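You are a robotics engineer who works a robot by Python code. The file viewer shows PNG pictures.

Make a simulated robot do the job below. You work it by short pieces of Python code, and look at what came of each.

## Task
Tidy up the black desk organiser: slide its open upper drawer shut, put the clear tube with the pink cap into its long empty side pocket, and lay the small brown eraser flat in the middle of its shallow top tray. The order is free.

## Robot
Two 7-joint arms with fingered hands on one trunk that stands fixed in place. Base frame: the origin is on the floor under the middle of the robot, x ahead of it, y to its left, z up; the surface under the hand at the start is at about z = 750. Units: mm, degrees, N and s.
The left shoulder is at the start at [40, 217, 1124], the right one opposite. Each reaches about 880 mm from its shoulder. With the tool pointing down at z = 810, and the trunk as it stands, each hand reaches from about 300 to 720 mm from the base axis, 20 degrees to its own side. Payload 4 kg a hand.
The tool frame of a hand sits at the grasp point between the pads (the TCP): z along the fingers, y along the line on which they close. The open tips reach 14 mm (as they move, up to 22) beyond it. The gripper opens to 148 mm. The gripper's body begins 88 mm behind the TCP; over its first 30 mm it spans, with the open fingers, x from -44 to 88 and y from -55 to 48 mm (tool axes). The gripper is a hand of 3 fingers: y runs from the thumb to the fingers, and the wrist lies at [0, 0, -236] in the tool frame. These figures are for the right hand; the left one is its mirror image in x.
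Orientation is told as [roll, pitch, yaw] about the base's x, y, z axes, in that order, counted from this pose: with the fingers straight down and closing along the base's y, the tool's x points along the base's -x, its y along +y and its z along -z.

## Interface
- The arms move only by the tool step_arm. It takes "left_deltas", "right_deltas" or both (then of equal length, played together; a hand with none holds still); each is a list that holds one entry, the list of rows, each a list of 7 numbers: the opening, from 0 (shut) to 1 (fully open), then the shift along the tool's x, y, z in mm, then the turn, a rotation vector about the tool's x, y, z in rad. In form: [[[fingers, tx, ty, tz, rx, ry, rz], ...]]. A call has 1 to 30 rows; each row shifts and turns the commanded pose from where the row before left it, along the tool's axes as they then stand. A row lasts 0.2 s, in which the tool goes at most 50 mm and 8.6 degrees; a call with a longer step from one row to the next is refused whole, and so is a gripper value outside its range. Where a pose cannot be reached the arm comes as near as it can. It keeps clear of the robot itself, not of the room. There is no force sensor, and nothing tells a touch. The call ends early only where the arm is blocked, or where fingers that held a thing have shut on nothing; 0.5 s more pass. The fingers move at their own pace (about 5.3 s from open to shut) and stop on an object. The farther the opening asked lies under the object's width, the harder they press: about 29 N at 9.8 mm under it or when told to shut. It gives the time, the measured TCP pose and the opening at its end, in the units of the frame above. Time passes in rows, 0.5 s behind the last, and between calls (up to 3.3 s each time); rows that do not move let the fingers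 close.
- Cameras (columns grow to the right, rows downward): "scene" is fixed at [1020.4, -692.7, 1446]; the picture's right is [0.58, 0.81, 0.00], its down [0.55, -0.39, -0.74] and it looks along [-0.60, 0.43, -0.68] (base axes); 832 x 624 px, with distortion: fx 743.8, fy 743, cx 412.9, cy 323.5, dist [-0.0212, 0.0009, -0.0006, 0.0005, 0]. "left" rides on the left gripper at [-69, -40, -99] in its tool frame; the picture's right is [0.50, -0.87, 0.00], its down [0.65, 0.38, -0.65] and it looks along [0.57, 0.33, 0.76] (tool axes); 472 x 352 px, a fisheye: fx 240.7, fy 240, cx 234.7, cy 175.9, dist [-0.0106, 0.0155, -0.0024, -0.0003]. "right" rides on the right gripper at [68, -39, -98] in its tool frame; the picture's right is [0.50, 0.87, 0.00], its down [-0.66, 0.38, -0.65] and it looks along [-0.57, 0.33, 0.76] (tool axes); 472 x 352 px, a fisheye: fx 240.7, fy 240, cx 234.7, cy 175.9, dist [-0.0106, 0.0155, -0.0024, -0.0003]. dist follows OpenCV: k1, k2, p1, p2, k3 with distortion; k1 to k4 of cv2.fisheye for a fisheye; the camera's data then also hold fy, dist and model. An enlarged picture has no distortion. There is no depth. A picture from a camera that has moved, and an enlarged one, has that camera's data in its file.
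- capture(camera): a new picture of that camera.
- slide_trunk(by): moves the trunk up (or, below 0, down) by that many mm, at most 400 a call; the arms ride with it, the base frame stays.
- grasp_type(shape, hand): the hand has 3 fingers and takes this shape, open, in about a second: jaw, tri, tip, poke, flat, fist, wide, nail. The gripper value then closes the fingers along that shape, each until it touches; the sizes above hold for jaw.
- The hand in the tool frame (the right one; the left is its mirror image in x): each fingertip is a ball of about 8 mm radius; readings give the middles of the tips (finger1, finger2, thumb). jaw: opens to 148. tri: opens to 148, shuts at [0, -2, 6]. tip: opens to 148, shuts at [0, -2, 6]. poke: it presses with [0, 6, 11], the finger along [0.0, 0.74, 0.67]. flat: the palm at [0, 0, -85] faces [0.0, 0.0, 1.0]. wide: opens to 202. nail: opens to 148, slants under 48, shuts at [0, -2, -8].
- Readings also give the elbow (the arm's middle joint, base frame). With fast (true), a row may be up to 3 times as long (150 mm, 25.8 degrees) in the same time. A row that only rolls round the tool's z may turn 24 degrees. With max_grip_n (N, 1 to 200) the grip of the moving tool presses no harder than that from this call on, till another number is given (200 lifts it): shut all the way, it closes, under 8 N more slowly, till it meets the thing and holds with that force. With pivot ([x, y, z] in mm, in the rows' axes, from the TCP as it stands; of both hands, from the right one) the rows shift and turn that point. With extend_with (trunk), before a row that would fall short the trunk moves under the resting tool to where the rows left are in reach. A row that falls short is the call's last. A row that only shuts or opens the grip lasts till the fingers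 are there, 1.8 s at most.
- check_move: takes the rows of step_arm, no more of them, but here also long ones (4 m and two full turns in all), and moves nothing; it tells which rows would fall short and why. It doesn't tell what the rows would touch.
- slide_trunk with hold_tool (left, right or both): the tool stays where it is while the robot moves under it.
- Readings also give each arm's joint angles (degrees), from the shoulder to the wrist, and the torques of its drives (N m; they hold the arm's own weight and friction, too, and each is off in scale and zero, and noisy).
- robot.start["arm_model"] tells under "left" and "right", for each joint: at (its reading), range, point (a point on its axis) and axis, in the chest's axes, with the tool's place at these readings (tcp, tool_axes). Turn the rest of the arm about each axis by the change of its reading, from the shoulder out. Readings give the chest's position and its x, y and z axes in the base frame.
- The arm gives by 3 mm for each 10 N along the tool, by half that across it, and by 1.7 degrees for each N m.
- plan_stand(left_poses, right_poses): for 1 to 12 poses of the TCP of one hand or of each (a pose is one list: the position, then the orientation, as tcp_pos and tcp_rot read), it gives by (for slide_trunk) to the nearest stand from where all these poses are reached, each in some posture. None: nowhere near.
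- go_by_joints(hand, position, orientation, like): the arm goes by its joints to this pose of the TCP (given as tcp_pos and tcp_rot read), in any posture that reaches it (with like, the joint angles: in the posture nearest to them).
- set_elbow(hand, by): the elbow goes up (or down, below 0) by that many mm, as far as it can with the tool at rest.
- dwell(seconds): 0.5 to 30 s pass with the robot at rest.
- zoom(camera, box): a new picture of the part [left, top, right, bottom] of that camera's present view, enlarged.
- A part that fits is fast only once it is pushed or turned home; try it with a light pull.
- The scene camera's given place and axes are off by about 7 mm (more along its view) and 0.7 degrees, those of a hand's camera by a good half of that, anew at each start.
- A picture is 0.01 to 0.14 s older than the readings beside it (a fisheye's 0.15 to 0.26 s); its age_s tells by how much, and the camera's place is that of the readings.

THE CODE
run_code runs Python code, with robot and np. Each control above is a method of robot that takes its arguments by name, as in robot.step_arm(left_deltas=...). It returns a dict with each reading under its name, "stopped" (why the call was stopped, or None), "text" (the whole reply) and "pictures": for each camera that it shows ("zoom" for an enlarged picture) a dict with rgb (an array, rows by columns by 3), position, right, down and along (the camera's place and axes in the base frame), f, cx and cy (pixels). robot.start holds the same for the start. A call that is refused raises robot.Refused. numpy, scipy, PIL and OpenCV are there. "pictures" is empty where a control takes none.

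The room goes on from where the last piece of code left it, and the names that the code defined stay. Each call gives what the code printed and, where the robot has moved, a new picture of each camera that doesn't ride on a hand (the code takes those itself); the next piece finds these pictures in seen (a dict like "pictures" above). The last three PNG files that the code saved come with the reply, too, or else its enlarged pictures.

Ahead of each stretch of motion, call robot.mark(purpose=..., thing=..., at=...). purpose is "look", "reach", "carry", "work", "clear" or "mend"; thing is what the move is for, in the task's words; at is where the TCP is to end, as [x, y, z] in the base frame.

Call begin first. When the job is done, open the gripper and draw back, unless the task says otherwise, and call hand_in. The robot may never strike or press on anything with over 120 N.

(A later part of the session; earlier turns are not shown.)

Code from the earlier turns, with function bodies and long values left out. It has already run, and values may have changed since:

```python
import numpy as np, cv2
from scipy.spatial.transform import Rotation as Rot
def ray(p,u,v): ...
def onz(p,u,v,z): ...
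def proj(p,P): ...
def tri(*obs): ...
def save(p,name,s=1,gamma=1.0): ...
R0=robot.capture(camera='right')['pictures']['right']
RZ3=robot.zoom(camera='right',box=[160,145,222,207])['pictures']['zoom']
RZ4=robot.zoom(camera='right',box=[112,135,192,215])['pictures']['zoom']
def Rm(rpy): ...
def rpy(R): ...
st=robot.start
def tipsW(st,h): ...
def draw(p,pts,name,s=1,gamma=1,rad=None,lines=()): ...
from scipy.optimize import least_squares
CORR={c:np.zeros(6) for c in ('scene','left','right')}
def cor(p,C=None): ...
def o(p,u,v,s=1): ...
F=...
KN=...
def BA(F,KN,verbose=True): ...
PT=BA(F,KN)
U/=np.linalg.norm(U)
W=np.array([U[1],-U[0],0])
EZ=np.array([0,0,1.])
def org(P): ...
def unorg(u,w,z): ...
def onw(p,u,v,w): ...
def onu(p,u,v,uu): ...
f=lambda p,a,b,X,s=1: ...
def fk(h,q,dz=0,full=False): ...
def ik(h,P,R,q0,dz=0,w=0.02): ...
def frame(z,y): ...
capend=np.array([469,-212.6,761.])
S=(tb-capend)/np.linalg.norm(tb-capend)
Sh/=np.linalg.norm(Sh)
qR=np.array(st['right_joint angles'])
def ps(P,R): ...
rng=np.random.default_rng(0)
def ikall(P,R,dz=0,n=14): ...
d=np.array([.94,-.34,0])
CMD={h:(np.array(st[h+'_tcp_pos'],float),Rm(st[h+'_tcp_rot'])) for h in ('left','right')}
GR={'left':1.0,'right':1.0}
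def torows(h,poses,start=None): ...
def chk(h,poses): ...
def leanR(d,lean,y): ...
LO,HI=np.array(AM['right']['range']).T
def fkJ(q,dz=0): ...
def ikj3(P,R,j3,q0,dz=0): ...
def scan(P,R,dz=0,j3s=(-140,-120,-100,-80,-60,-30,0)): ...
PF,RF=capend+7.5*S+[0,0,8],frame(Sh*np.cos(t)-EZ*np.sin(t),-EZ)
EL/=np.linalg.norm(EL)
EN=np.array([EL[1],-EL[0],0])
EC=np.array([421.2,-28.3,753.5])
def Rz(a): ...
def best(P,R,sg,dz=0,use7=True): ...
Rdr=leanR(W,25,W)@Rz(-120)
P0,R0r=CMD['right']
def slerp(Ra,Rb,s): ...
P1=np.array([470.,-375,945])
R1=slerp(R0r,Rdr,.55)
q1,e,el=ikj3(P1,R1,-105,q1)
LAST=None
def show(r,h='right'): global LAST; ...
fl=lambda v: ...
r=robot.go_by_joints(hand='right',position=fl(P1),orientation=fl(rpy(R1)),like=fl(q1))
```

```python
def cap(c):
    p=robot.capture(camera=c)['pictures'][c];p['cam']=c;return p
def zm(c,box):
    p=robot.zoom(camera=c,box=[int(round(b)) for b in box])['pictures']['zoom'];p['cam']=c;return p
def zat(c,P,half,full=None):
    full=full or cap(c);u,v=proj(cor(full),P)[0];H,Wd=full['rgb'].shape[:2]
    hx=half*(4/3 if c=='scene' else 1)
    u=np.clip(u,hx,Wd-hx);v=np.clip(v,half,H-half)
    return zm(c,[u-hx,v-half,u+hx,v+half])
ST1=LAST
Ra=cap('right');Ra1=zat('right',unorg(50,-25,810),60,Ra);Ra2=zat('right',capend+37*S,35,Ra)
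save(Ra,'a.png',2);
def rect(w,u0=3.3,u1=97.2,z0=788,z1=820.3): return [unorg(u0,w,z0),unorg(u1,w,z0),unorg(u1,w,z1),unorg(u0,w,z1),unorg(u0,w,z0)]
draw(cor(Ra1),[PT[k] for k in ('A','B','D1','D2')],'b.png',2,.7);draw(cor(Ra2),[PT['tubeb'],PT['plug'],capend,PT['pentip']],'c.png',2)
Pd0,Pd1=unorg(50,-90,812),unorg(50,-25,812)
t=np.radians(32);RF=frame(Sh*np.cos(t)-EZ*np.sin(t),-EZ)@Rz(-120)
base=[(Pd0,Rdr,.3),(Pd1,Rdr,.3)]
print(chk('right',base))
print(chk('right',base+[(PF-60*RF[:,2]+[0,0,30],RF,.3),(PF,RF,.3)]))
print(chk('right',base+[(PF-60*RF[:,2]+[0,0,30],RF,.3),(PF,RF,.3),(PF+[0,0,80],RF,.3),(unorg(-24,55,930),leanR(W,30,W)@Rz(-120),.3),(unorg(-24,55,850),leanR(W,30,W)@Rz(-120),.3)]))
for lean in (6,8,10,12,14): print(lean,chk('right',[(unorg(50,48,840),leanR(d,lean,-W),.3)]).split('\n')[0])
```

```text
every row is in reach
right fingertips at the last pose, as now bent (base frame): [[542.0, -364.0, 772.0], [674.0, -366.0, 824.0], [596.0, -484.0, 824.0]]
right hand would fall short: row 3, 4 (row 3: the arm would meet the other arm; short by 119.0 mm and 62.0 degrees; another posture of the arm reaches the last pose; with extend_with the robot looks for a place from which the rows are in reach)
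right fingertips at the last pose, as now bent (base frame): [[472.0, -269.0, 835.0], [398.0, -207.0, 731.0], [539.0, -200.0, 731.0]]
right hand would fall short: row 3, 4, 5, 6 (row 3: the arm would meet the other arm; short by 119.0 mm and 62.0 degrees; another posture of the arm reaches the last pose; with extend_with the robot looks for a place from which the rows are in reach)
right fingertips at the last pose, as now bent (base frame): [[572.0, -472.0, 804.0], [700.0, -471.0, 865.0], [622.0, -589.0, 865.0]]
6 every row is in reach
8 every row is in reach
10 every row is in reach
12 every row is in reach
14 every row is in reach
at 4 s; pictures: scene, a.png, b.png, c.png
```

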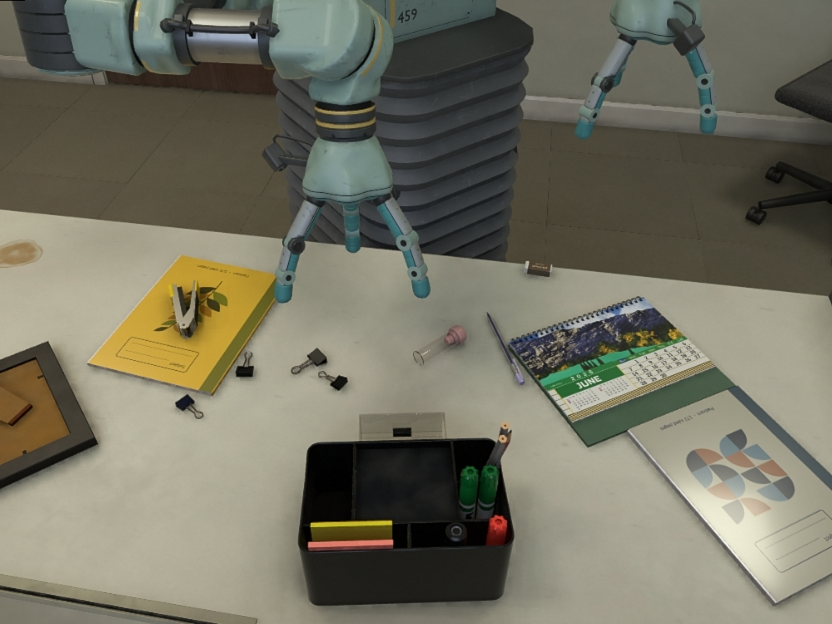

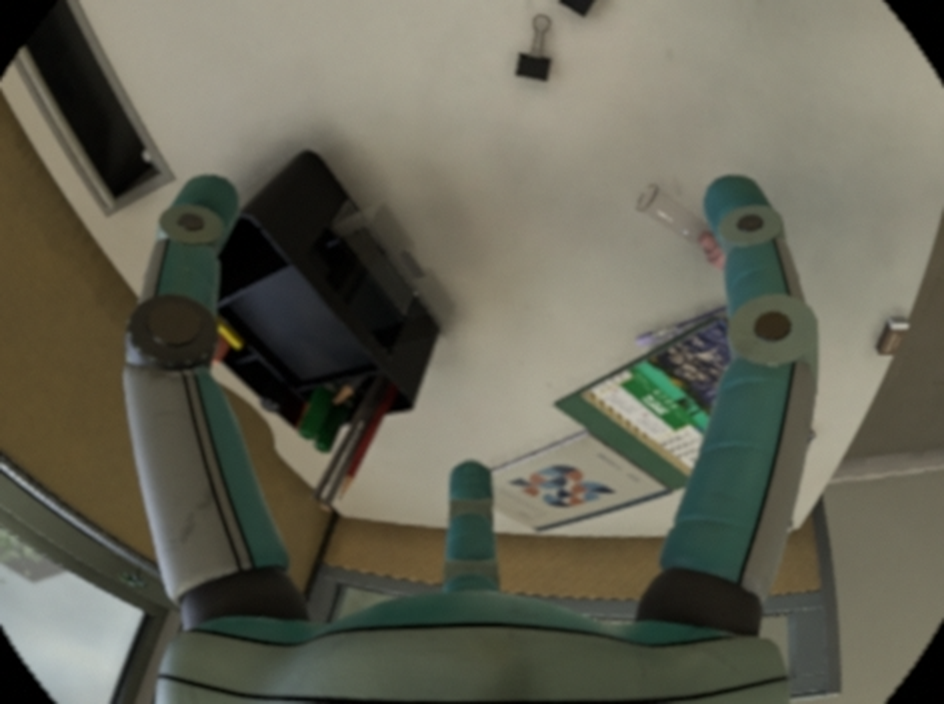

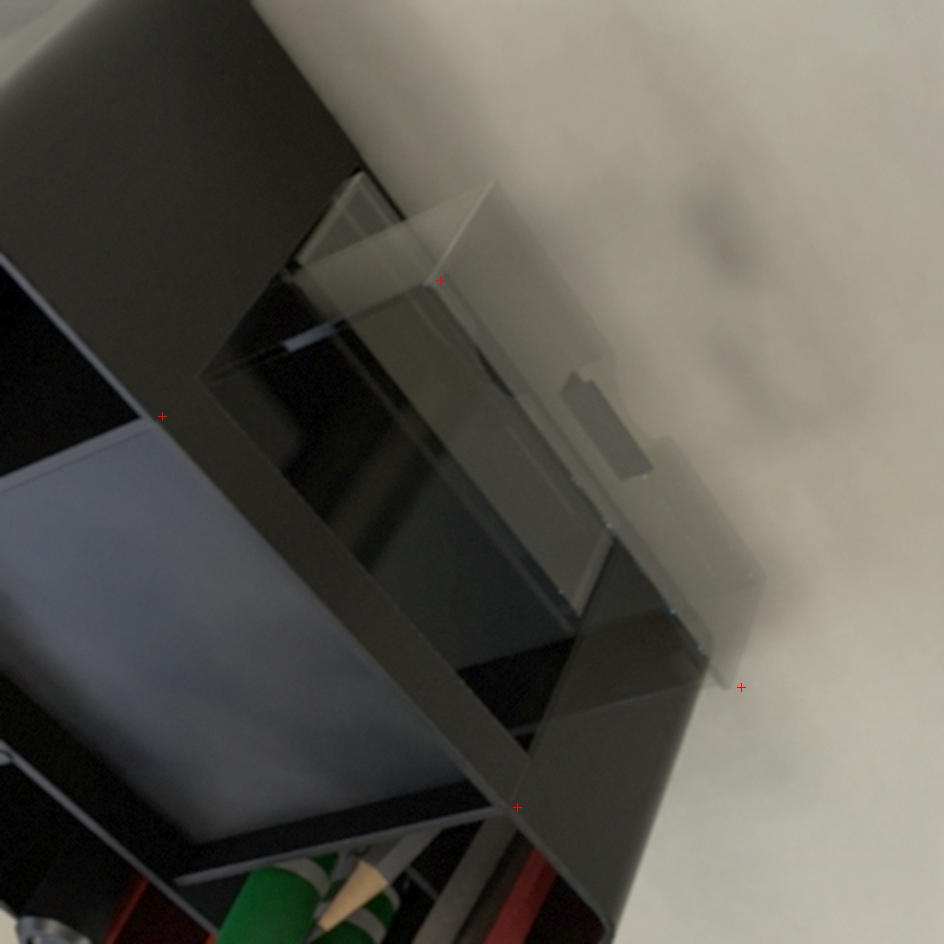

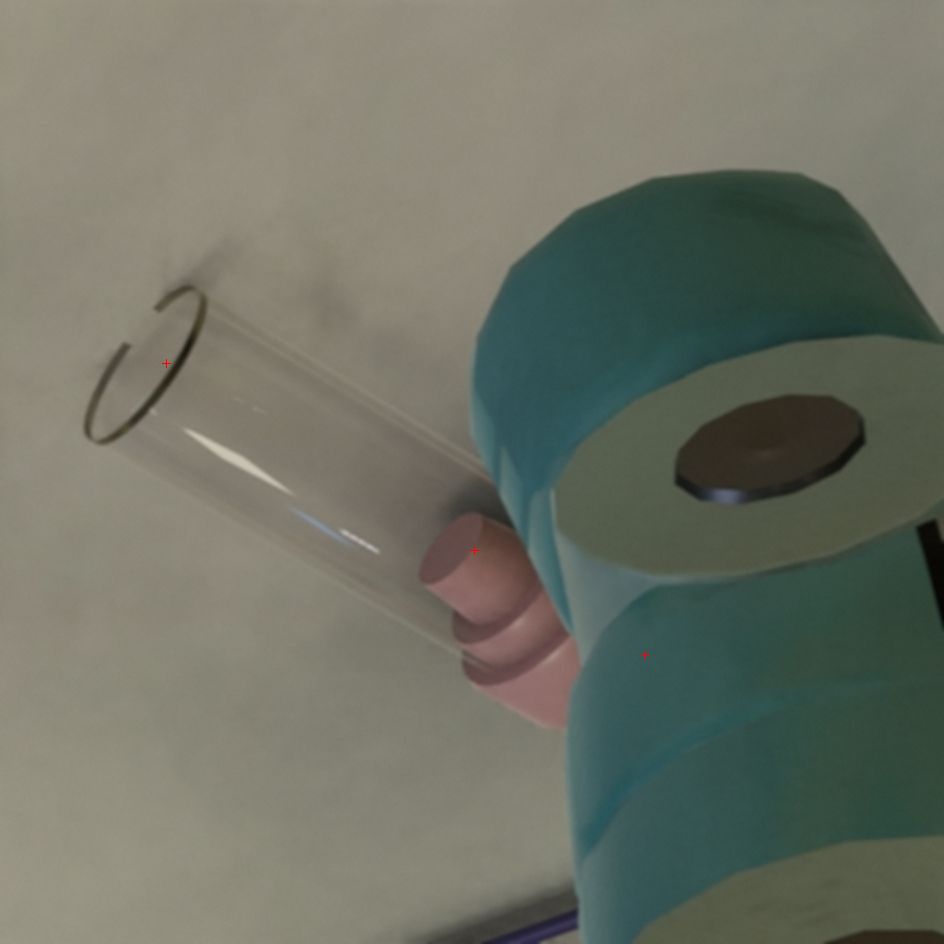

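```python
Sa=cap('scene');ta=tipsW(ST1,'right')
Sa1=zat('scene',ta.mean(0)+[0,0,25],75,Sa);Ra3=zat('right',EC,29,Ra)
draw(cor(Sa1),ta,'a.png',1.5,rad=8);print(proj(cor(Sa1),ta)*1.5)
draw(cor(Ra3),[PT[k] for k in ('e1','e2','e3','e4')],'b.png',2)
print(Ra['position'],np.array(ST1['right_tcp_pos'])+Rm(ST1['right_tcp_rot'])@[68,-39,-98],Rm(ST1['right_tcp_rot']).T@(Ra['position']-ST1['right_tcp_pos']),Rm(st['right_tcp_rot']).T@(R0['position']-st['right_tcp_pos']))
for p,s_ in ((R0,st),(Ra,ST1)): print(np.round(Rm(s_['right_tcp_rot']).T@np.stack([p['right'],p['down'],p['along']],1),4).tolist())
print(ST1['left_tcp_pos'],ST1['left_tcp_rot'])
```

```text
[[ 634.   404.4]
 [1057.2  674.3]
 [ 200.5  698.7]]
[ 381.6 -400.3 1029.3] [ 383.3 -401.  1030.1] [ 69.8 -38.2 -97.7] [ 69.5 -39.7 -97.9]
[[0.5007, -0.6546, -0.5664], [0.8656, 0.3784, 0.3278], [-0.0002, -0.6544, 0.7561]]
[[0.5008, -0.6554, -0.5653], [0.8655, 0.3789, 0.3276], [-0.0005, -0.6534, 0.757]]
[522.5, -17.4, 1052.6] [0.2, 0.1, 0.1]
at 4 s; pictures: a.png, b.png
```

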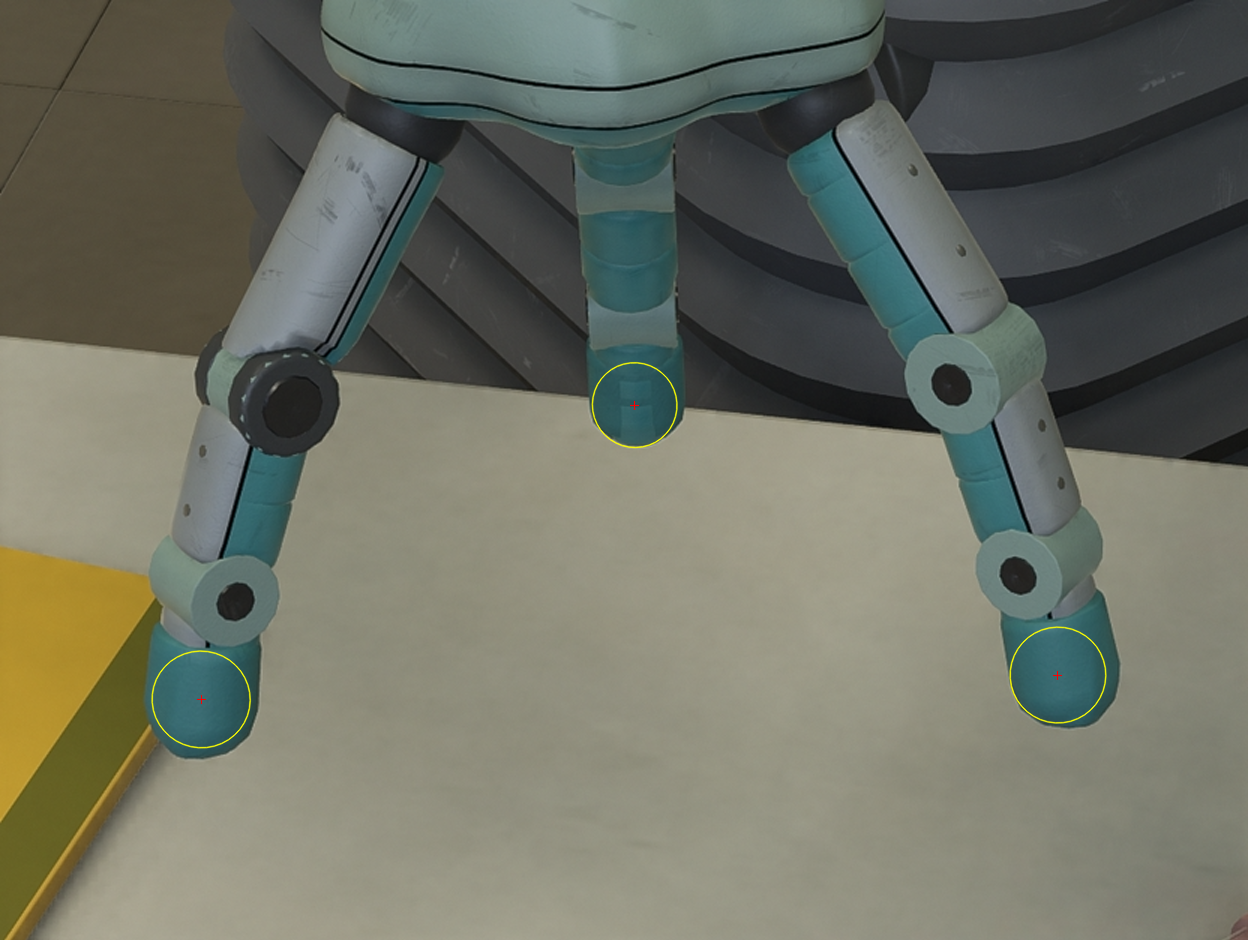

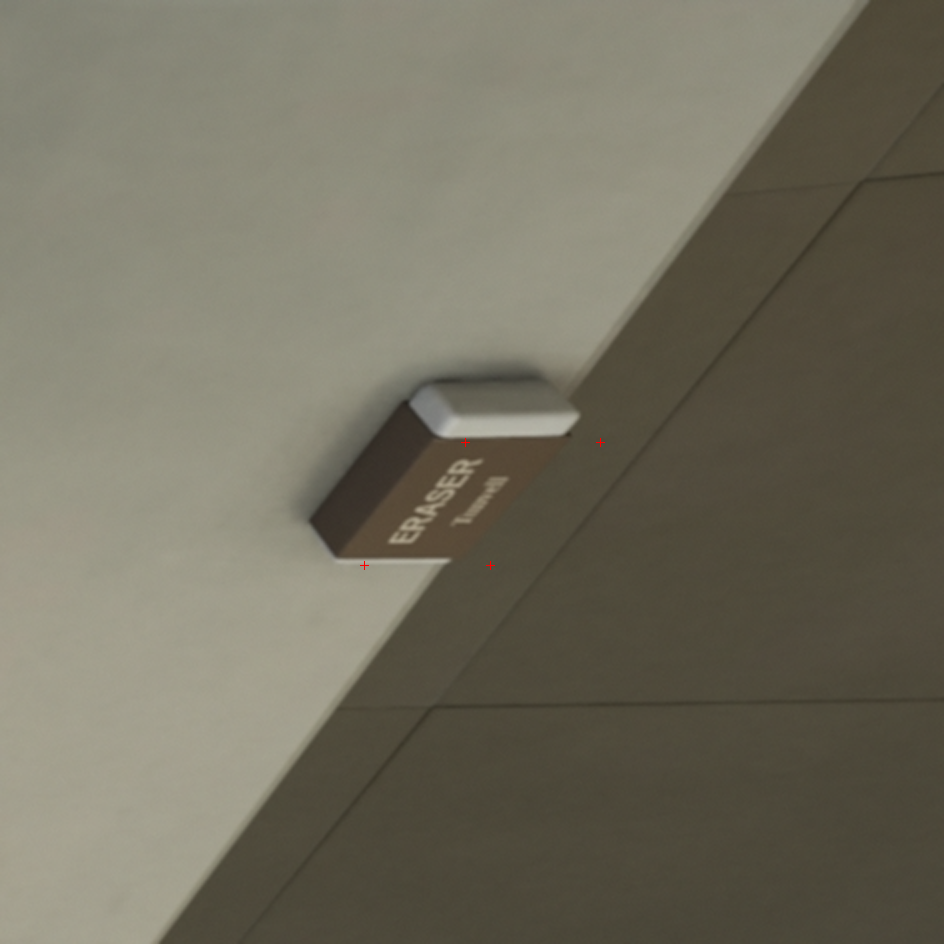

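```python
VC={}
def vkey(p): return None if p['cam']=='scene' else (p['cam'],)+tuple(np.round(p['position'],0))
def app(p,c):
    M=np.stack([p['right'],p['down'],p['along']],1).astype(float)
    U_,_,V=np.linalg.svd(M);M=U_@V
    q=dict(p);q['position']=np.array(p['position'])+M@c[:3]
    q['right'],q['down'],q['along']=(M@Rot.from_rotvec(np.radians(c[3:])).as_matrix()).T
    return q
def cor(p): return app(p,CORR[p['cam']]+VC.get(vkey(p),0))
def BA(F,KN,verbose=True):
    names=list(F);cams=['scene','left','right']
    views=sorted({vkey(ob[0]) for k in names for ob in F[k]}-{None})
    X0=np.array([tri(*[(cor(p),u,v) for p,u,v in F[k]])[0] for k in names])
    def loc(p,u,v):
        o_,d=ray(p,u,v);M=np.stack([p['right'],p['down'],p['along']],1).astype(float)
        dl=np.linalg.solve(M,d);U_,_,V=np.linalg.svd(M)
        return cams.index(p['cam']),(views.index(vkey(p)) if vkey(p) in views else len(views)),o_,U_@V,dl/np.linalg.norm(dl)
    OB=[(i,)+loc(*ob) for i,k in enumerate(names) for ob in F[k]]+[(len(names)+j,)+loc(*ob) for j,(X,ob) in enumerate(KN)]
    I,CI,VI,O,M,DL=[np.array([b[j] for b in OB]) for j in range(6)]
    sig=np.where(I<len(names),.4,1.0);XK=np.array([X for X,_ in KN]);nv=len(views)
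    def res(x):
        C=x[:18].reshape(3,6);V=np.vstack([x[18:18+6*nv].reshape(-1,6),np.zeros(6)]);P=np.vstack([x[18+6*nv:].reshape(-1,3),XK])
        c=C[CI]+V[VI];oo=O+np.einsum('nij,nj->ni',M,c[:,:3]);dd=np.einsum('nij,nj->ni',M,Rot.from_rotvec(np.radians(c[:,3:])).apply(DL))
        w=P[I]-oo;e=(w-dd*(dd*w).sum(1)[:,None])/sig[:,None]
        return np.concatenate([e.ravel(),(C/(np.array([[1],[.6],[.6]])*[4,4,12,.45,.45,.45])).ravel(),(V[:-1]/[.7,.7,.7,.1,.1,.1]).ravel()])
    x0=np.concatenate([CORR[c] for c in cams]+[np.zeros(6*nv),X0.ravel()])
    s=least_squares(res,x0,loss='soft_l1',f_scale=2)
    for i,c in enumerate(cams): CORR[c]=s.x[6*i:6*i+6];print(c,np.round(CORR[c],2).tolist())
    for i,v in enumerate(views): VC[v]=s.x[18+6*i:24+6*i];print(v[0],np.array(v[1:]),np.round(VC[v],2).tolist())
    out={}
    for k in names:
        X,e=tri(*[(cor(p),u,v) for p,u,v in F[k]]);out[k]=X
        if verbose: print(k,X,e)
    return out
F['A'].append(o(Ra1,150,421,2));F['B'].append(o(Ra1,503,808,2));F['D1'].append(o(Ra1,429,282,2));F['D2'].append(o(Ra1,728,688,2))
F['tubeb'].append(o(Ra2,146,365,2));F['plug'].append(o(Ra2,450,550,2))
F['e1'].append(o(Ra3,441,437,2));F['e2'].append(o(Ra3,336,558,2));F['e4'].append(o(Ra3,571,436,2))
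F['D3']=[o(RZ3,505,188,2),o(Ra1,496,180,2)];F['D4']=[o(RZ3,815,595,2),o(Ra1,767,575,2)]
F['uptl']=[o(RZ3,188,435,2),o(Ra1,199,377,2)];F['uptr']=[o(RZ3,543,838,2),o(Ra1,527,755,2)]
F['lowbl']=[o(RZ3,277,160,2),o(Ra1,361,171,2)];F['lowtr']=[o(RZ3,566,662,2),o(Ra1,579,617,2)]
F['T2']=[o(RZ4,630,905,2),o(Ra1,175,882,2)]
KN+=[(ta[0],o(Sa1,636,399,1.5)),(ta[1],o(Sa1,1064,674,1.5)),(ta[2],o(Sa1,200,703,1.5))]
PT=BA(F,KN)
A=PT['A'];U=PT['B']-A;U[2]=0;U/=np.linalg.norm(U);W=np.array([U[1],-U[0],0])
print(np.degrees(np.arctan2(W[1],W[0])))
for k in ('D1','D2','D3','D4','uptl','uptr','lowbl','lowtr','T2'): print(k,org(PT[k]))
```

```text
scene [0.15, -2.44, -0.9, -0.31, 0.17, -0.13]
left [-0.38, -2.16, 15.84, 0.12, -0.09, 0.07]
right [-0.49, 0.98, -8.66, 0.11, 0.04, 0.05]
left [ 591.  -57. 1152.] [-0.03, -0.17, 0.1, 0.02, -0.01, 0.01]
right [ 239. -501. 1213.] [-0.3, 0.15, 0.19, 0.01, -0.11, -0.08]
right [ 382. -400. 1029.] [0.25, -0.06, -0.26, 0.0, 0.11, 0.09]
A [ 595.9 -459.1  836.5] [0.1, 0.3, 0.2]
B [ 651.1 -375.4  835.9] [0.2, 0.3, 0.4]
D1 [ 555.2 -428.4  820.7] [0.1, 0.2, 0.2]
D2 [ 606.9 -350.2  820.2] [0.3, 0.2, 0.1]
yel1 [ 656.7 -545.7  843.3] [0.2, 0.2]
yel2 [ 697.9 -482.2  842.3] [0.2, 0.2]
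pink1 [ 679.4 -560.2  854.2] [0.1, 0.1]
pencil [ 718.9 -371.2  923. ] [0.2, 0.2]
pencil2 [ 726.5 -379.7  918.2] [0.1, 0.1]
blk [ 746.6 -445.1  854.5] [0.1, 0.1]
pentip [ 450.4 -152.2  751.2] [0.2, 0.2, 0.2]
tubeb [ 473.3 -287.7  757.6] [0.1, 0.3, 0.2, 0.2]
plug [ 470.7 -240.5  759.5] [0.2, 0.2, 0.0]
e1 [415.9 -44.5 757.5] [0.2, 0.3, 0.3, 0.2]
e2 [440.8 -23.4 757.5] [0.3, 0.1, 0.2, 0.4]
e3 [428.5  -9.7 758. ] [0.2, 0.1, 0.1]
e4 [404.2 -31.2 758.2] [0.2, 0.1, 0.1, 0.1]
D3 [ 555.4 -428.3  788.4] [0.1, 0.1]
D4 [ 605.3 -350.4  790. ] [0.5, 0.5]
uptl [ 595.1 -456.9  823.2] [0.2, 0.2]
uptr [ 649.2 -375.9  822.6] [0.2, 0.2]
lowbl [ 595.8 -456.5  752. ] [0.0, 0.0]
lowtr [ 647.7 -377.7  783.2] [0.3, 0.3]
T2 [ 730.9 -428.9  835.9] [0.0, 0.0]
-33.37005515832506
D1 [  3.3 -50.9 820.7]
D2 [ 97.  -50.8 820.2]
D3 [  3.5 -50.8 788.4]
D4 [ 96. -52. 790.]
uptl [  1.4  -1.9 823.2]
uptr [ 98.8  -1.3 822.6]
lowbl [  2.2  -1.5 752. ]
lowtr [ 96.5  -1.5 783.2]
T2 [ 99.5  96.1 835.9]
at 4 s; pictures: none, as the robot has not moved
```

```python
from scipy.interpolate import PchipInterpolator
def ease(s): return s*s*(3-2*s)
def line(h,P,R,g,n,start=None,f=ease):
    Pa,Ra_=start or CMD[h]
    return [(Pa+(np.array(P)-Pa)*f((i+1)/n),slerp(Ra_,R,f((i+1)/n)),g) for i in range(n)]
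def go(right=None,left=None,**kw):
    a={}
    for h,ps_ in (('right',right),('left',left)):
        if ps_: a[h+'_deltas']=[torows(h,ps_)]
    r=robot.step_arm(**a,**kw)
    for h,ps_ in (('right',right),('left',left)):
        if ps_: CMD[h]=(np.array(ps_[-1][0],float),ps_[-1][1]);GR[h]=ps_[-1][2]
    show(r)
    if r['stopped']: print(r['text'])
    return r
Rdr=leanR(W,25,W)@Rz(-120)
Pd0=unorg(50,-86,812)
pr=line('right',Pd0,Rdr,.30,19);pl=line('left',[470,300,1053.],CMD['left'][1],1,19)
print(robot.check_move(right_deltas=[torows('right',pr)],left_deltas=[torows('left',pl)])['text'])
robot.mark(purpose='reach',thing='open upper drawer of the black desk organiser',at=fl(Pd0))
r=go(pr,pl)
print([org(x) for x in tipsW(r,'right')],r['left_tcp_pos'])
ST2=r;Rb=cap('right');Sb=cap('scene');Sb1=zat('scene',Pd0+[0,0,45],60,Sb)
draw(cor(Rb),tipsW(r,'right'),'a.png',2,rad=8);draw(cor(Sb1),tipsW(r,'right'),'b.png',1.5,rad=8)
```

```text
every row is in reach
left fingertips at the last pose, as now bent (base frame): [[539.0, 342.0, 1047.0], [397.0, 342.0, 1047.0], [468.0, 219.0, 1047.0]]
right fingertips at the last pose, as now bent (base frame): [[491.0, -331.0, 772.0], [624.0, -333.0, 824.0], [545.0, -451.0, 824.0]]
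t 9.2 stopped None
  tcp_pos [551.3, -370.5, 810.6]
  tcp_rot [-13.1, -21.4, -0.7]
  grip_width 43.6
  fingertips [[26.0, 15.2, 6.1], [-26.4, 14.6, 5.5], [-0.4, -29.8, 6.3]]
  joint angles [86.4, 55.6, -103.1, 104.6, -147.9, 87.5, 124.9]
  joint torques [14.87, 0.69, 5.12, 0.71, -0.47, 0.05, 0.04]
  elbow [272.3, -501.4, 1106.2]
  chest [4.8, 0.5, 1123.1] cmd [ 551.6 -370.1  812. ] [-13.1 -21.5  -0.9]
[array([  49.5, -110.8,  792.4]), array([ 75.4, -69.7, 812.2]), array([ 23.9, -69.5, 811.3])] [469.3, 301.1, 1052.5]
at 9 s; pictures: scene, a.png, b.png
```

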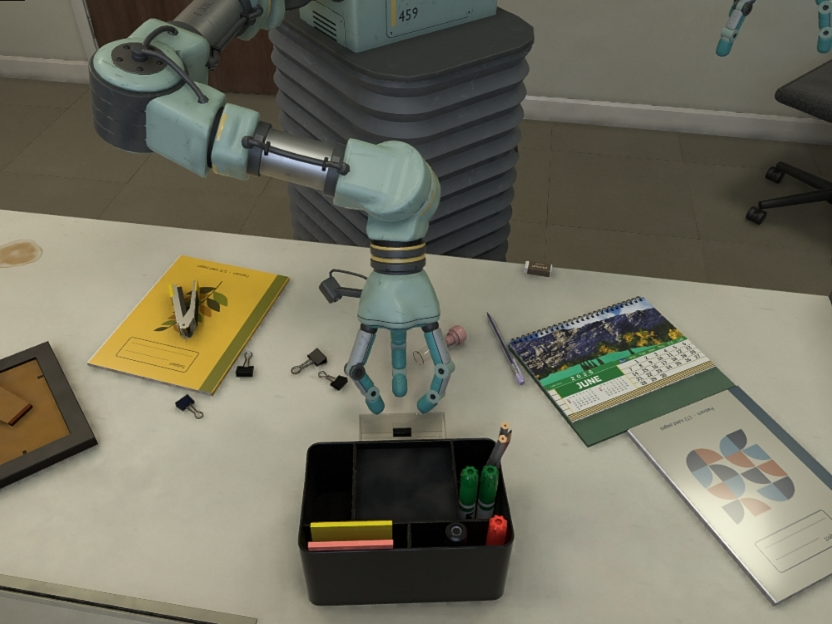

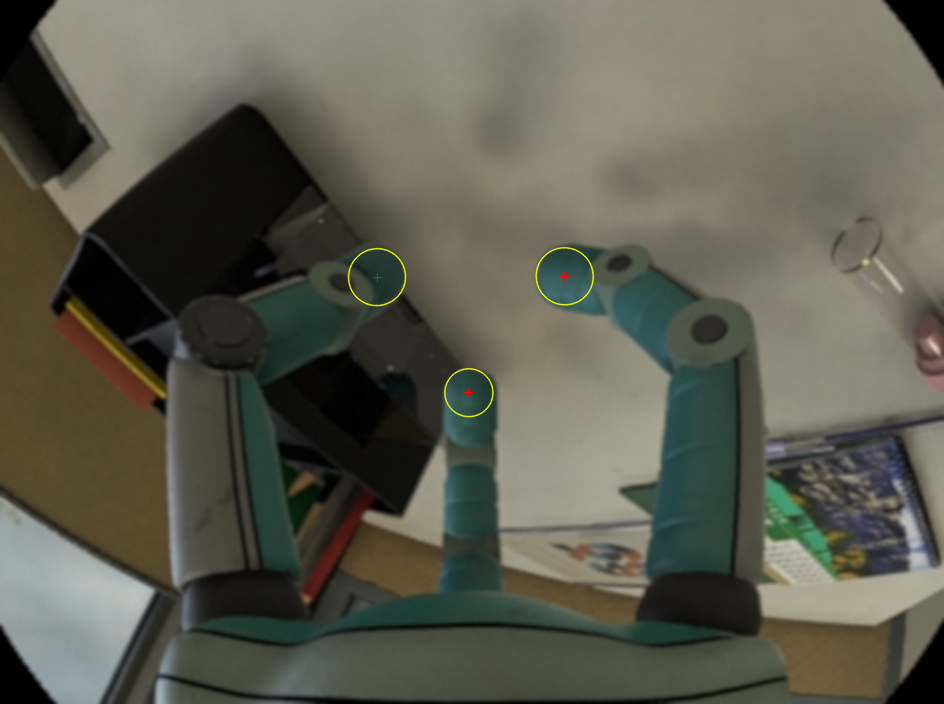

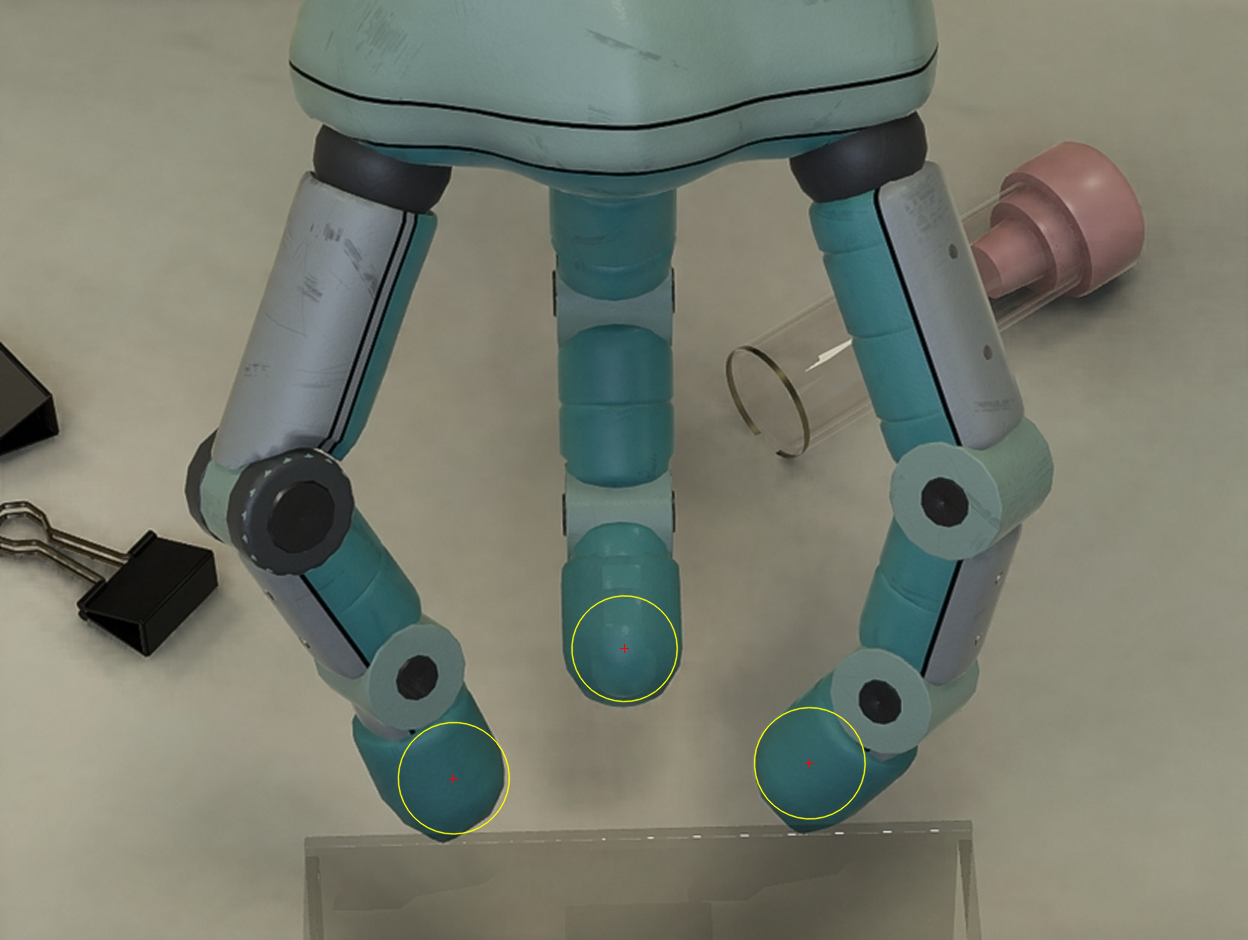

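```python
Pt,Rt=np.array(ST2['right_tcp_pos']),Rm(ST2['right_tcp_rot'])
def fray(p,u,v,ang,mir):
    o_,d_=ray(cor(p),u,v);M=np.diag([1,mir,1])@Rz(-ang)@Rt.T
    return M@(o_-Pt),M@d_
def tri2(rs):
    Aa=np.zeros((3,3));b=np.zeros(3)
    for o_,d_ in rs: M=np.eye(3)-np.outer(d_,d_);Aa+=M;b+=M@o_
    X=np.linalg.solve(Aa,b);return X,[round(float(np.linalg.norm(np.cross(X-o_,d_))),1) for o_,d_ in rs]
def onl(r,y): return r[0]+r[1]*(y-r[0][1])/r[1][1]
for n,a,b in (('mid',(944,502),(709,328)),('dist',(880,702),(619,263))):
    rs=[fray(Sb1,a[0]/1.5,a[1]/1.5,150,1),fray(Rb,b[0]/2,b[1]/2,30,-1)];print(n,tri2(rs),onl(rs[0],9.3),onl(rs[1],9.3))
for n,a,b in (('tmid',(300,516),(212,327)),('tdist',(417,677),(340,281))):
    rs=[fray(Sb1,a[0]/1.5,a[1]/1.5,270,-1),fray(Rb,b[0]/2,b[1]/2,270,1)];print(n,tri2(rs),onl(rs[0],9.3),onl(rs[1],9.3))
print('base',onl(fray(Sb1,858/1.5,140/1.5,150,1),0),onl(fray(Sb1,382/1.5,155/1.5,270,-1),0))
Rdr2=leanR(W,35,W)@Rz(-120)
pair=np.array([-13.2,-7.6,6])
Pd1=unorg(50,-12,808)-Rdr2@pair
t=np.radians(32);RF=frame(Sh*np.cos(t)-EZ*np.sin(t),-EZ)@Rz(-120)
base=[(Pd1,Rdr2,.3)]
print(chk('right',base))
print(chk('right',base+[(PF-60*RF[:,2]+[0,0,30],RF,.3),(PF,RF,.3),(PF+[0,0,80],RF,.3),(unorg(-24,55,930),leanR(W,30,W)@Rz(-120),.3),(unorg(-24,55,850),leanR(W,30,W)@Rz(-120),.3)]))
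Rb1=zm('right',[130,90,340,250]);save(Rb1,'a.png',2,.7)
Rb2=zat('right',capend+37*S,50,Rb);draw(cor(Rb2),[PT['tubeb'],PT['plug']],'b.png',2)
```

```text
mid (array([ 55.4,   7.4, -41.9]), [0.3, 0.3]) [ 56.1   9.3 -42.5] [ 55.1   9.3 -44.1]
dist (array([45. ,  6.8, -9.4]), [0.3, 0.3]) [ 46.    9.3 -10.4] [ 45.1   9.3 -13.4]
tmid (array([ 58. ,   8.8, -44.1]), [0.9, 0.9]) [ 57.6   9.3 -43.4] [ 58.2   9.3 -45.6]
tdist (array([ 39. ,   7.5, -14.2]), [0.0, 0.0]) [ 40.    9.3 -15.1] [ 39.1   9.3 -16.7]
base [ 38.6   0.  -90.1] [ 37.7   0.  -89.6]
every row is in reach
right fingertips at the last pose, as now bent (base frame): [[582.0, -391.0, 782.0], [627.0, -389.0, 808.0], [599.0, -433.0, 808.0]]
every row is in reach
right fingertips at the last pose, as now bent (base frame): [[609.0, -497.0, 830.0], [656.0, -497.0, 852.0], [628.0, -540.0, 852.0]]
at 9 s; pictures: scene, a.png, b.png
```

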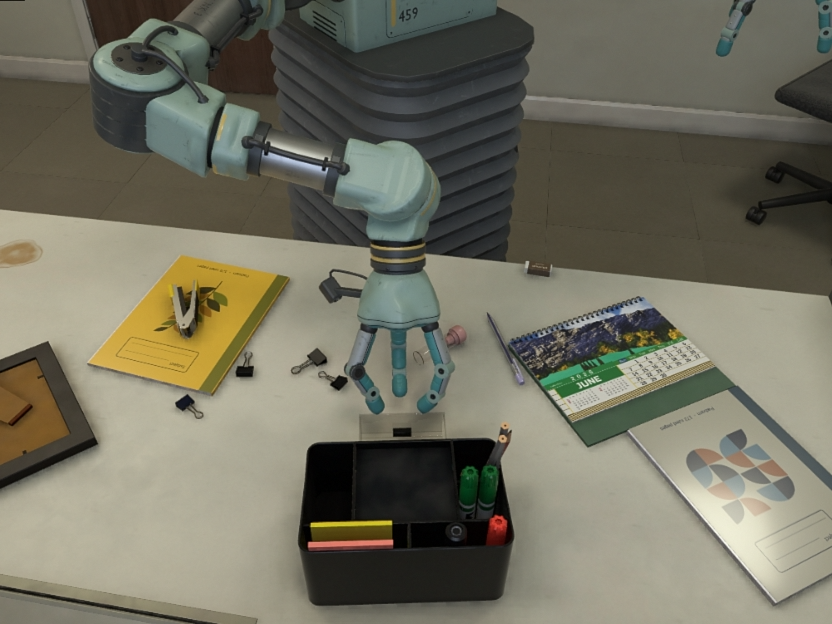

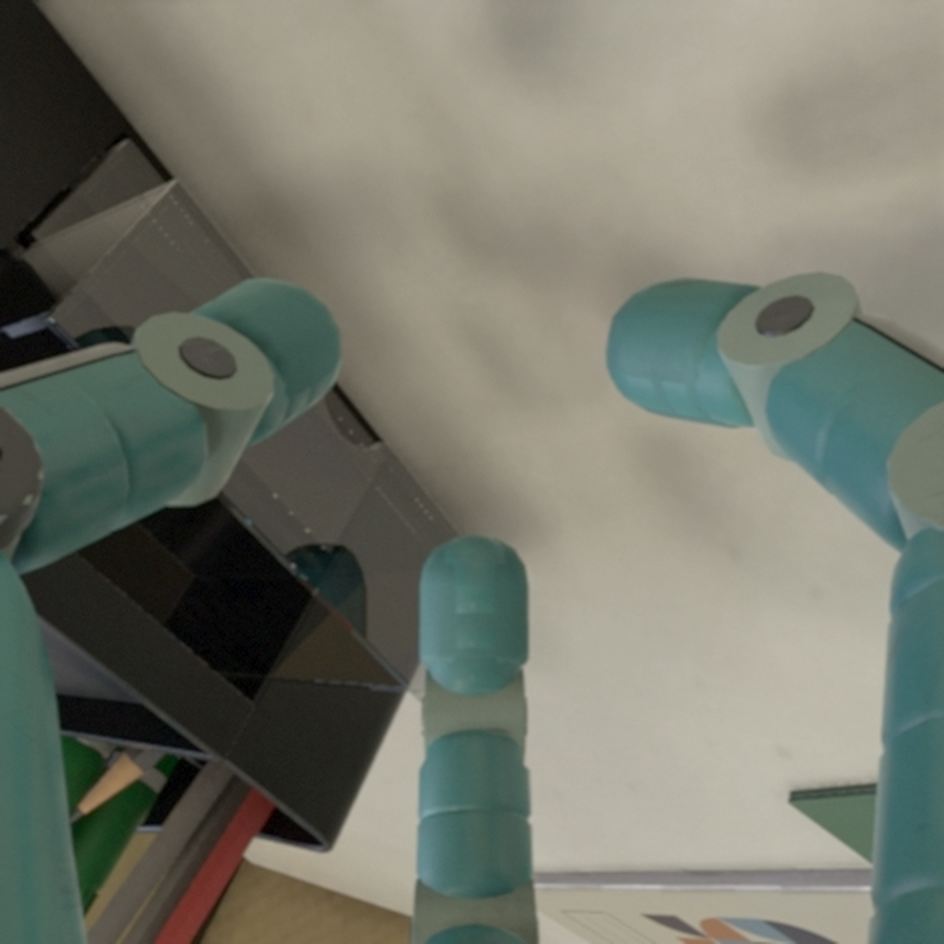

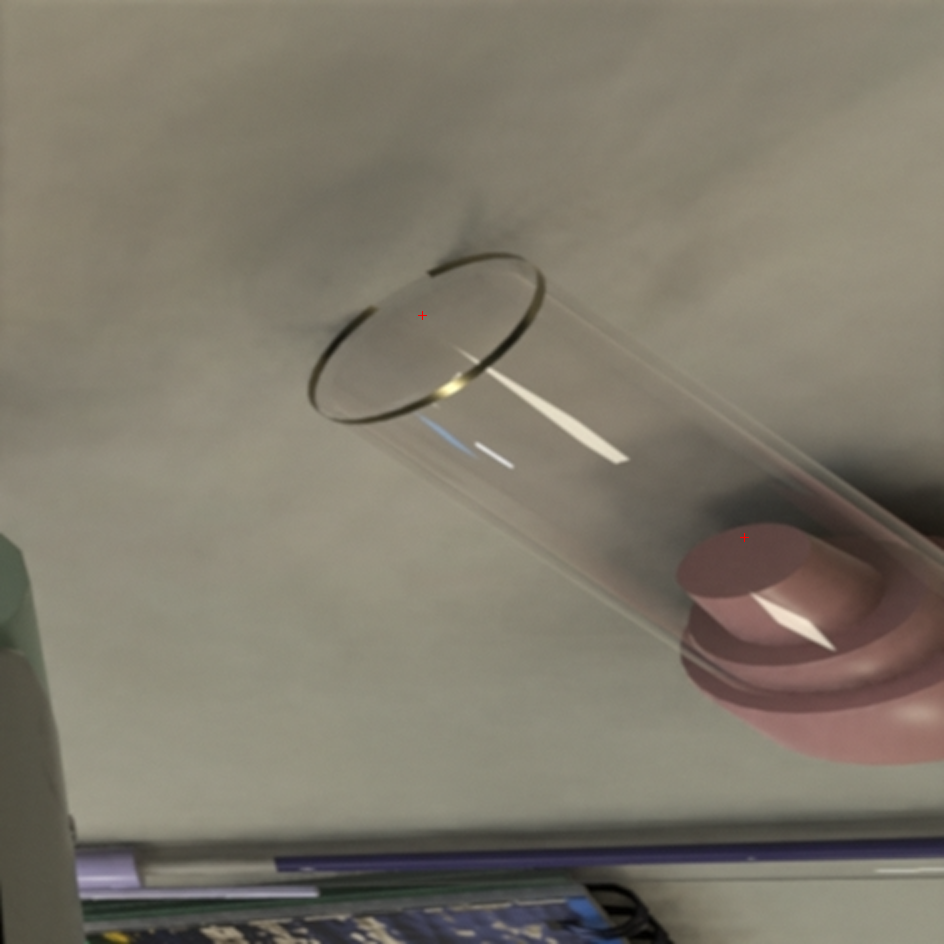

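```python
F['tubeb'].append(o(Rb2,427,339,2));F['plug'].append(o(Rb2,744,560,2))
F['D3'].append(o(Rb1,175,178,2));F['D1'].append(o(Rb1,53,315,2));F['B'].append(o(Rb1,222,756,2));F['lowbl'].append(o(Rb1,127,138,2))
tb2=tipsW(ST2,'right')
KN+=[(tb2[0],o(Sb1,622,647,1.5)),(tb2[1],o(Sb1,815,768,1.5)),(tb2[2],o(Sb1,442,778,1.5))]
KN+=[(tb2[0],o(Rb1,672,348,2)),(tb2[1],o(Rb1,473,588,2)),(tb2[2],o(Rb1,277,342,2))]
PT=BA(F,KN,False)
A=PT['A'];U=PT['B']-A;U[2]=0;U/=np.linalg.norm(U);W=np.array([U[1],-U[0],0])
for k in ('A','B','tubeb','plug','e1','e2'): print(k,PT[k])
for k in ('D1','D2','uptl','uptr','lowbl'): print(k,org(PT[k]))
Sref=zm('scene',[280,390,540,620])
Rdr2=leanR(W,35,W)@Rz(-120)
Pa,Ra_=CMD['right'];c0=org(Pa+Ra_@pair);print(c0)
n=14;pr=[]
for i in range(1,n+1):
    s=i/n;k=ease(min(1,i/5));R=slerp(Ra_,Rdr2,k)
    pr.append((unorg(c0[0]+(50.3-c0[0])*k,c0[1]+(-9.6-c0[1])*ease(s),c0[2]+(809-c0[2])*k)-R@pair,R,.3))
print(chk('right',pr))
robot.mark(purpose='work',thing='open upper drawer of the black desk organiser',at=fl(pr[-1][0]))
r=go(pr);ST3=r
print([org(x) for x in tipsW(r,'right')])
Rc1=zm('right',[130,90,340,250]);save(Rc1,'a.png',2,.6)
Sc=zm('scene',[280,390,540,620]);draw(cor(Sc),[PT['A'],PT['B'],PT['yel1'],PT['yel2']],'b.png',1.3)
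```

```text
scene [0.26, -2.82, -0.73, -0.32, 0.19, -0.19]
left [-0.07, -2.25, 15.03, 0.2, -0.05, 0.06]
right [-0.88, 0.33, -8.27, -0.12, -0.02, 0.01]
left [ 591.  -57. 1152.] [-0.01, -0.17, 0.1, 0.03, -0.01, 0.01]
right [ 239. -501. 1213.] [-0.05, 0.16, 0.3, 0.01, -0.11, -0.07]
right [ 382. -400. 1029.] [-0.01, 0.53, -0.57, -0.05, 0.11, 0.14]
right [ 448. -385.  884.] [-0.02, -0.7, 0.17, 0.02, -0.01, -0.05]
A [ 596.9 -459.2  837.8]
B [ 652.  -375.7  837.4]
tubeb [ 474.5 -288.   759.4]
plug [ 472.  -241.   761.2]
e1 [417.3 -45.7 759.3]
e2 [442.1 -24.7 759.5]
D1 [  3.2 -50.9 821.9]
D2 [ 96.8 -50.8 821.8]
uptl [  1.3  -2.  824.7]
uptr [ 98.6  -1.5 824.4]
lowbl [  2.5  -1.3 753.6]
[ 49.4 -70.5 813. ]
every row is in reach
right fingertips at the last pose, as now bent (base frame): [[585.0, -392.0, 783.0], [631.0, -390.0, 809.0], [602.0, -434.0, 809.0]]
t 12.5 stopped None
  tcp_pos [602.9, -404.2, 806.2]
  tcp_rot [-19.2, -29.5, 2.0]
  grip_width 43.6
  fingertips [[26.0, 15.2, 6.1], [-26.4, 14.6, 5.5], [-0.4, -29.8, 6.3]]
  joint angles [84.8, 53.6, -105.0, 97.0, -155.8, 80.4, 128.5]
  joint torques [15.57, 1.02, 5.4, 0.05, -0.56, -0.1, -0.02]
  elbow [276.6, -490.9, 1092.3]
  chest [4.5, -0.2, 1121.9] cmd [ 603.3 -403.1  805.2] [-19.3 -29.8   1.7]
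[array([ 49.2, -46.5, 784. ]), array([ 75.1,  -9.5, 810.5]), array([ 23.7,  -9. , 809.7])]
at 12 s; pictures: scene, a.png, b.png
```

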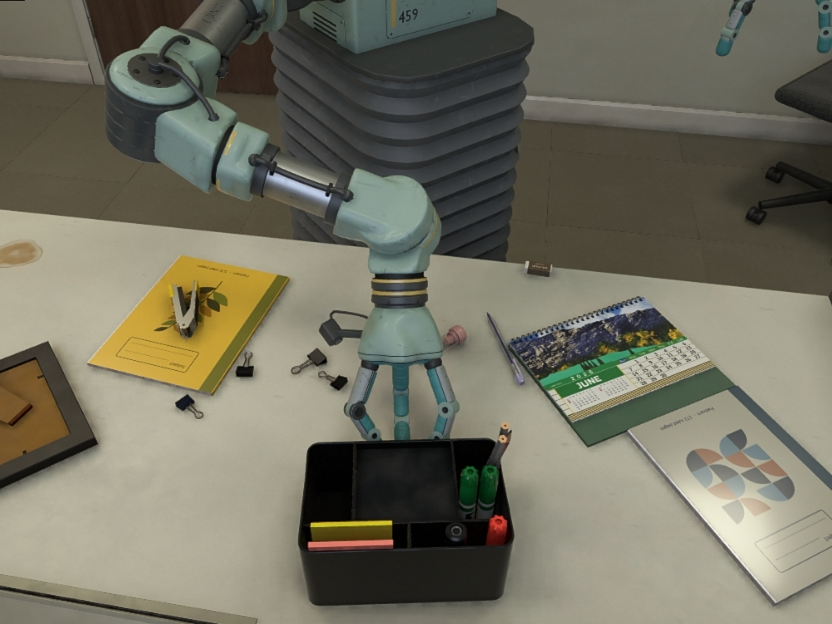

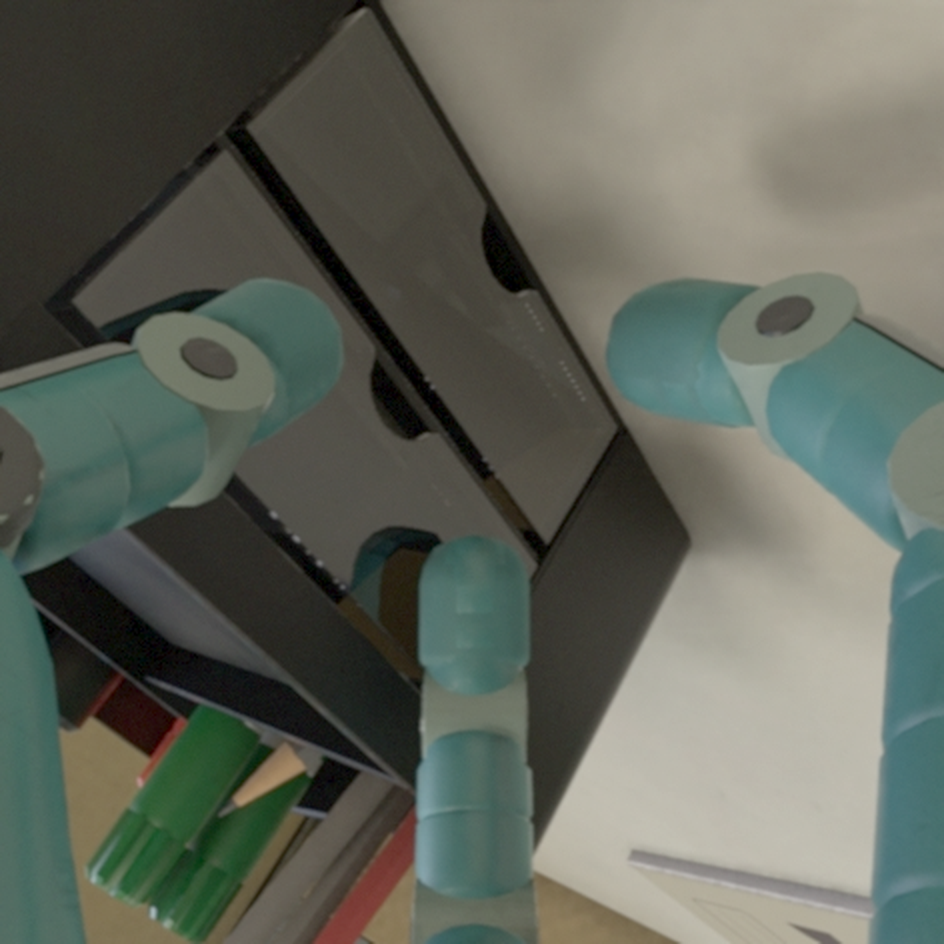

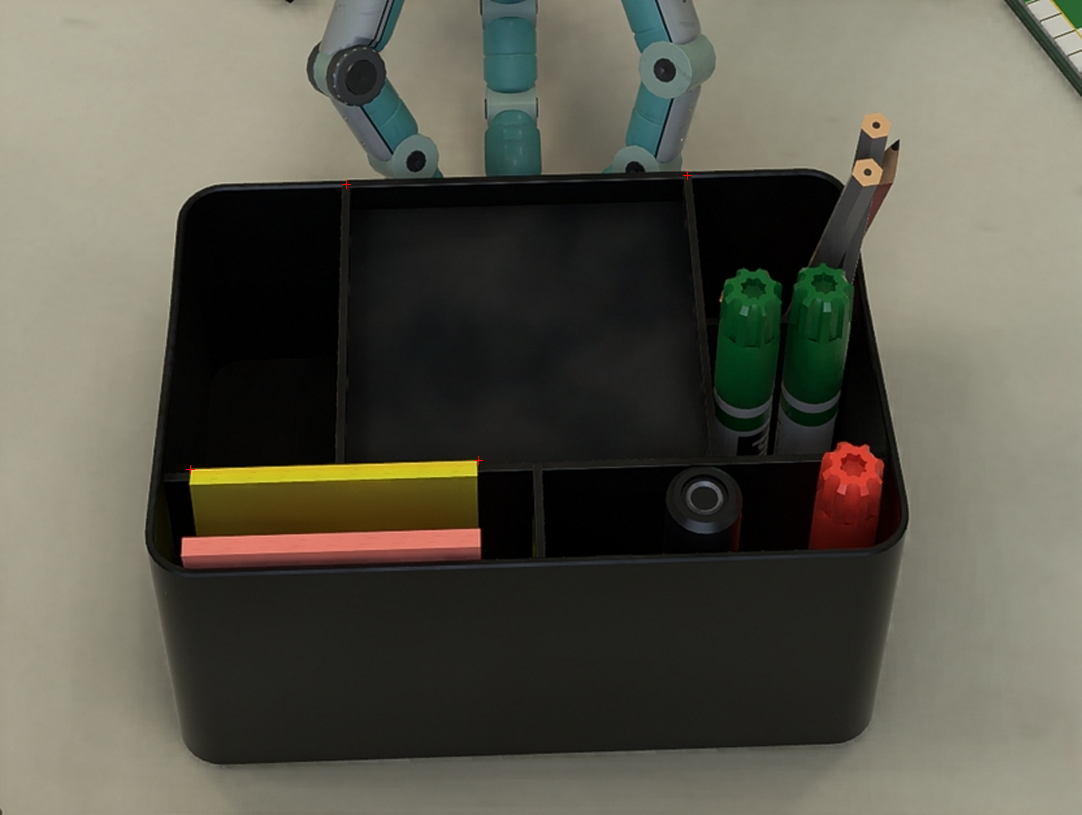

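```python
g=lambda p:cv2.cvtColor(p['rgb'],cv2.COLOR_RGB2GRAY).astype(np.float32)
def shift(a,b,box):
    x0,y0,x1,y1=box;M=np.eye(2,3,dtype=np.float32)
    return cv2.findTransformECC(g(a)[y0:y1,x0:x1],g(b)[y0:y1,x0:x1],M,cv2.MOTION_TRANSLATION)[1][:,2].round(2).tolist()
print(shift(Sref,Sc,(90,200,720,610)))
c=cor(Rc1)
for n_,(u,v) in dict(up_bl=(226,151),up_tl=(72,301),low_bl=(366,8),low_tl=(245,128)).items(): print(n_,org(onu(c,u/2,v/2,3.2)),org(onw(c,u/2,v/2,-1.3)))
print(org(onz(c,72/2,301/2,821.9)),org(onz(c,226/2,151/2,PT['D3'][2])))
for n_,(u,v) in dict(n1=(376,352),n2=(428,432),l1=(488,207),l2=(530,290)).items(): print(n_,org(onw(c,u/2,v/2,-1.3)))
Rc2=zm('right',[135,85,225,175]);save(Rc2,'a.png',2,.5)
Lc=cap('left');save(Lc,'b.png',2)
```

```text
[0.019999999552965164, 0.009999999776482582]
up_bl [  3.2   0.8 792.2] [  2.7  -1.3 793.5]
up_tl [  3.2   1.6 823.5] [  2.5  -1.3 824.6]
low_bl [  3.2   2.8 753.7] [  2.3  -1.3 757.6]
low_tl [  3.2   2.5 786.1] [  2.3  -1.3 788.7]
[  4.1   5.8 821.9] [  3.3   1.2 791.9]
n1 [ 39.8  -1.3 793.6]
n2 [ 56.8  -1.3 794.8]
l1 [ 39.6  -1.3 756.8]
l2 [ 57.   -1.3 758.3]
at 12 s; pictures: a.png, b.png
```

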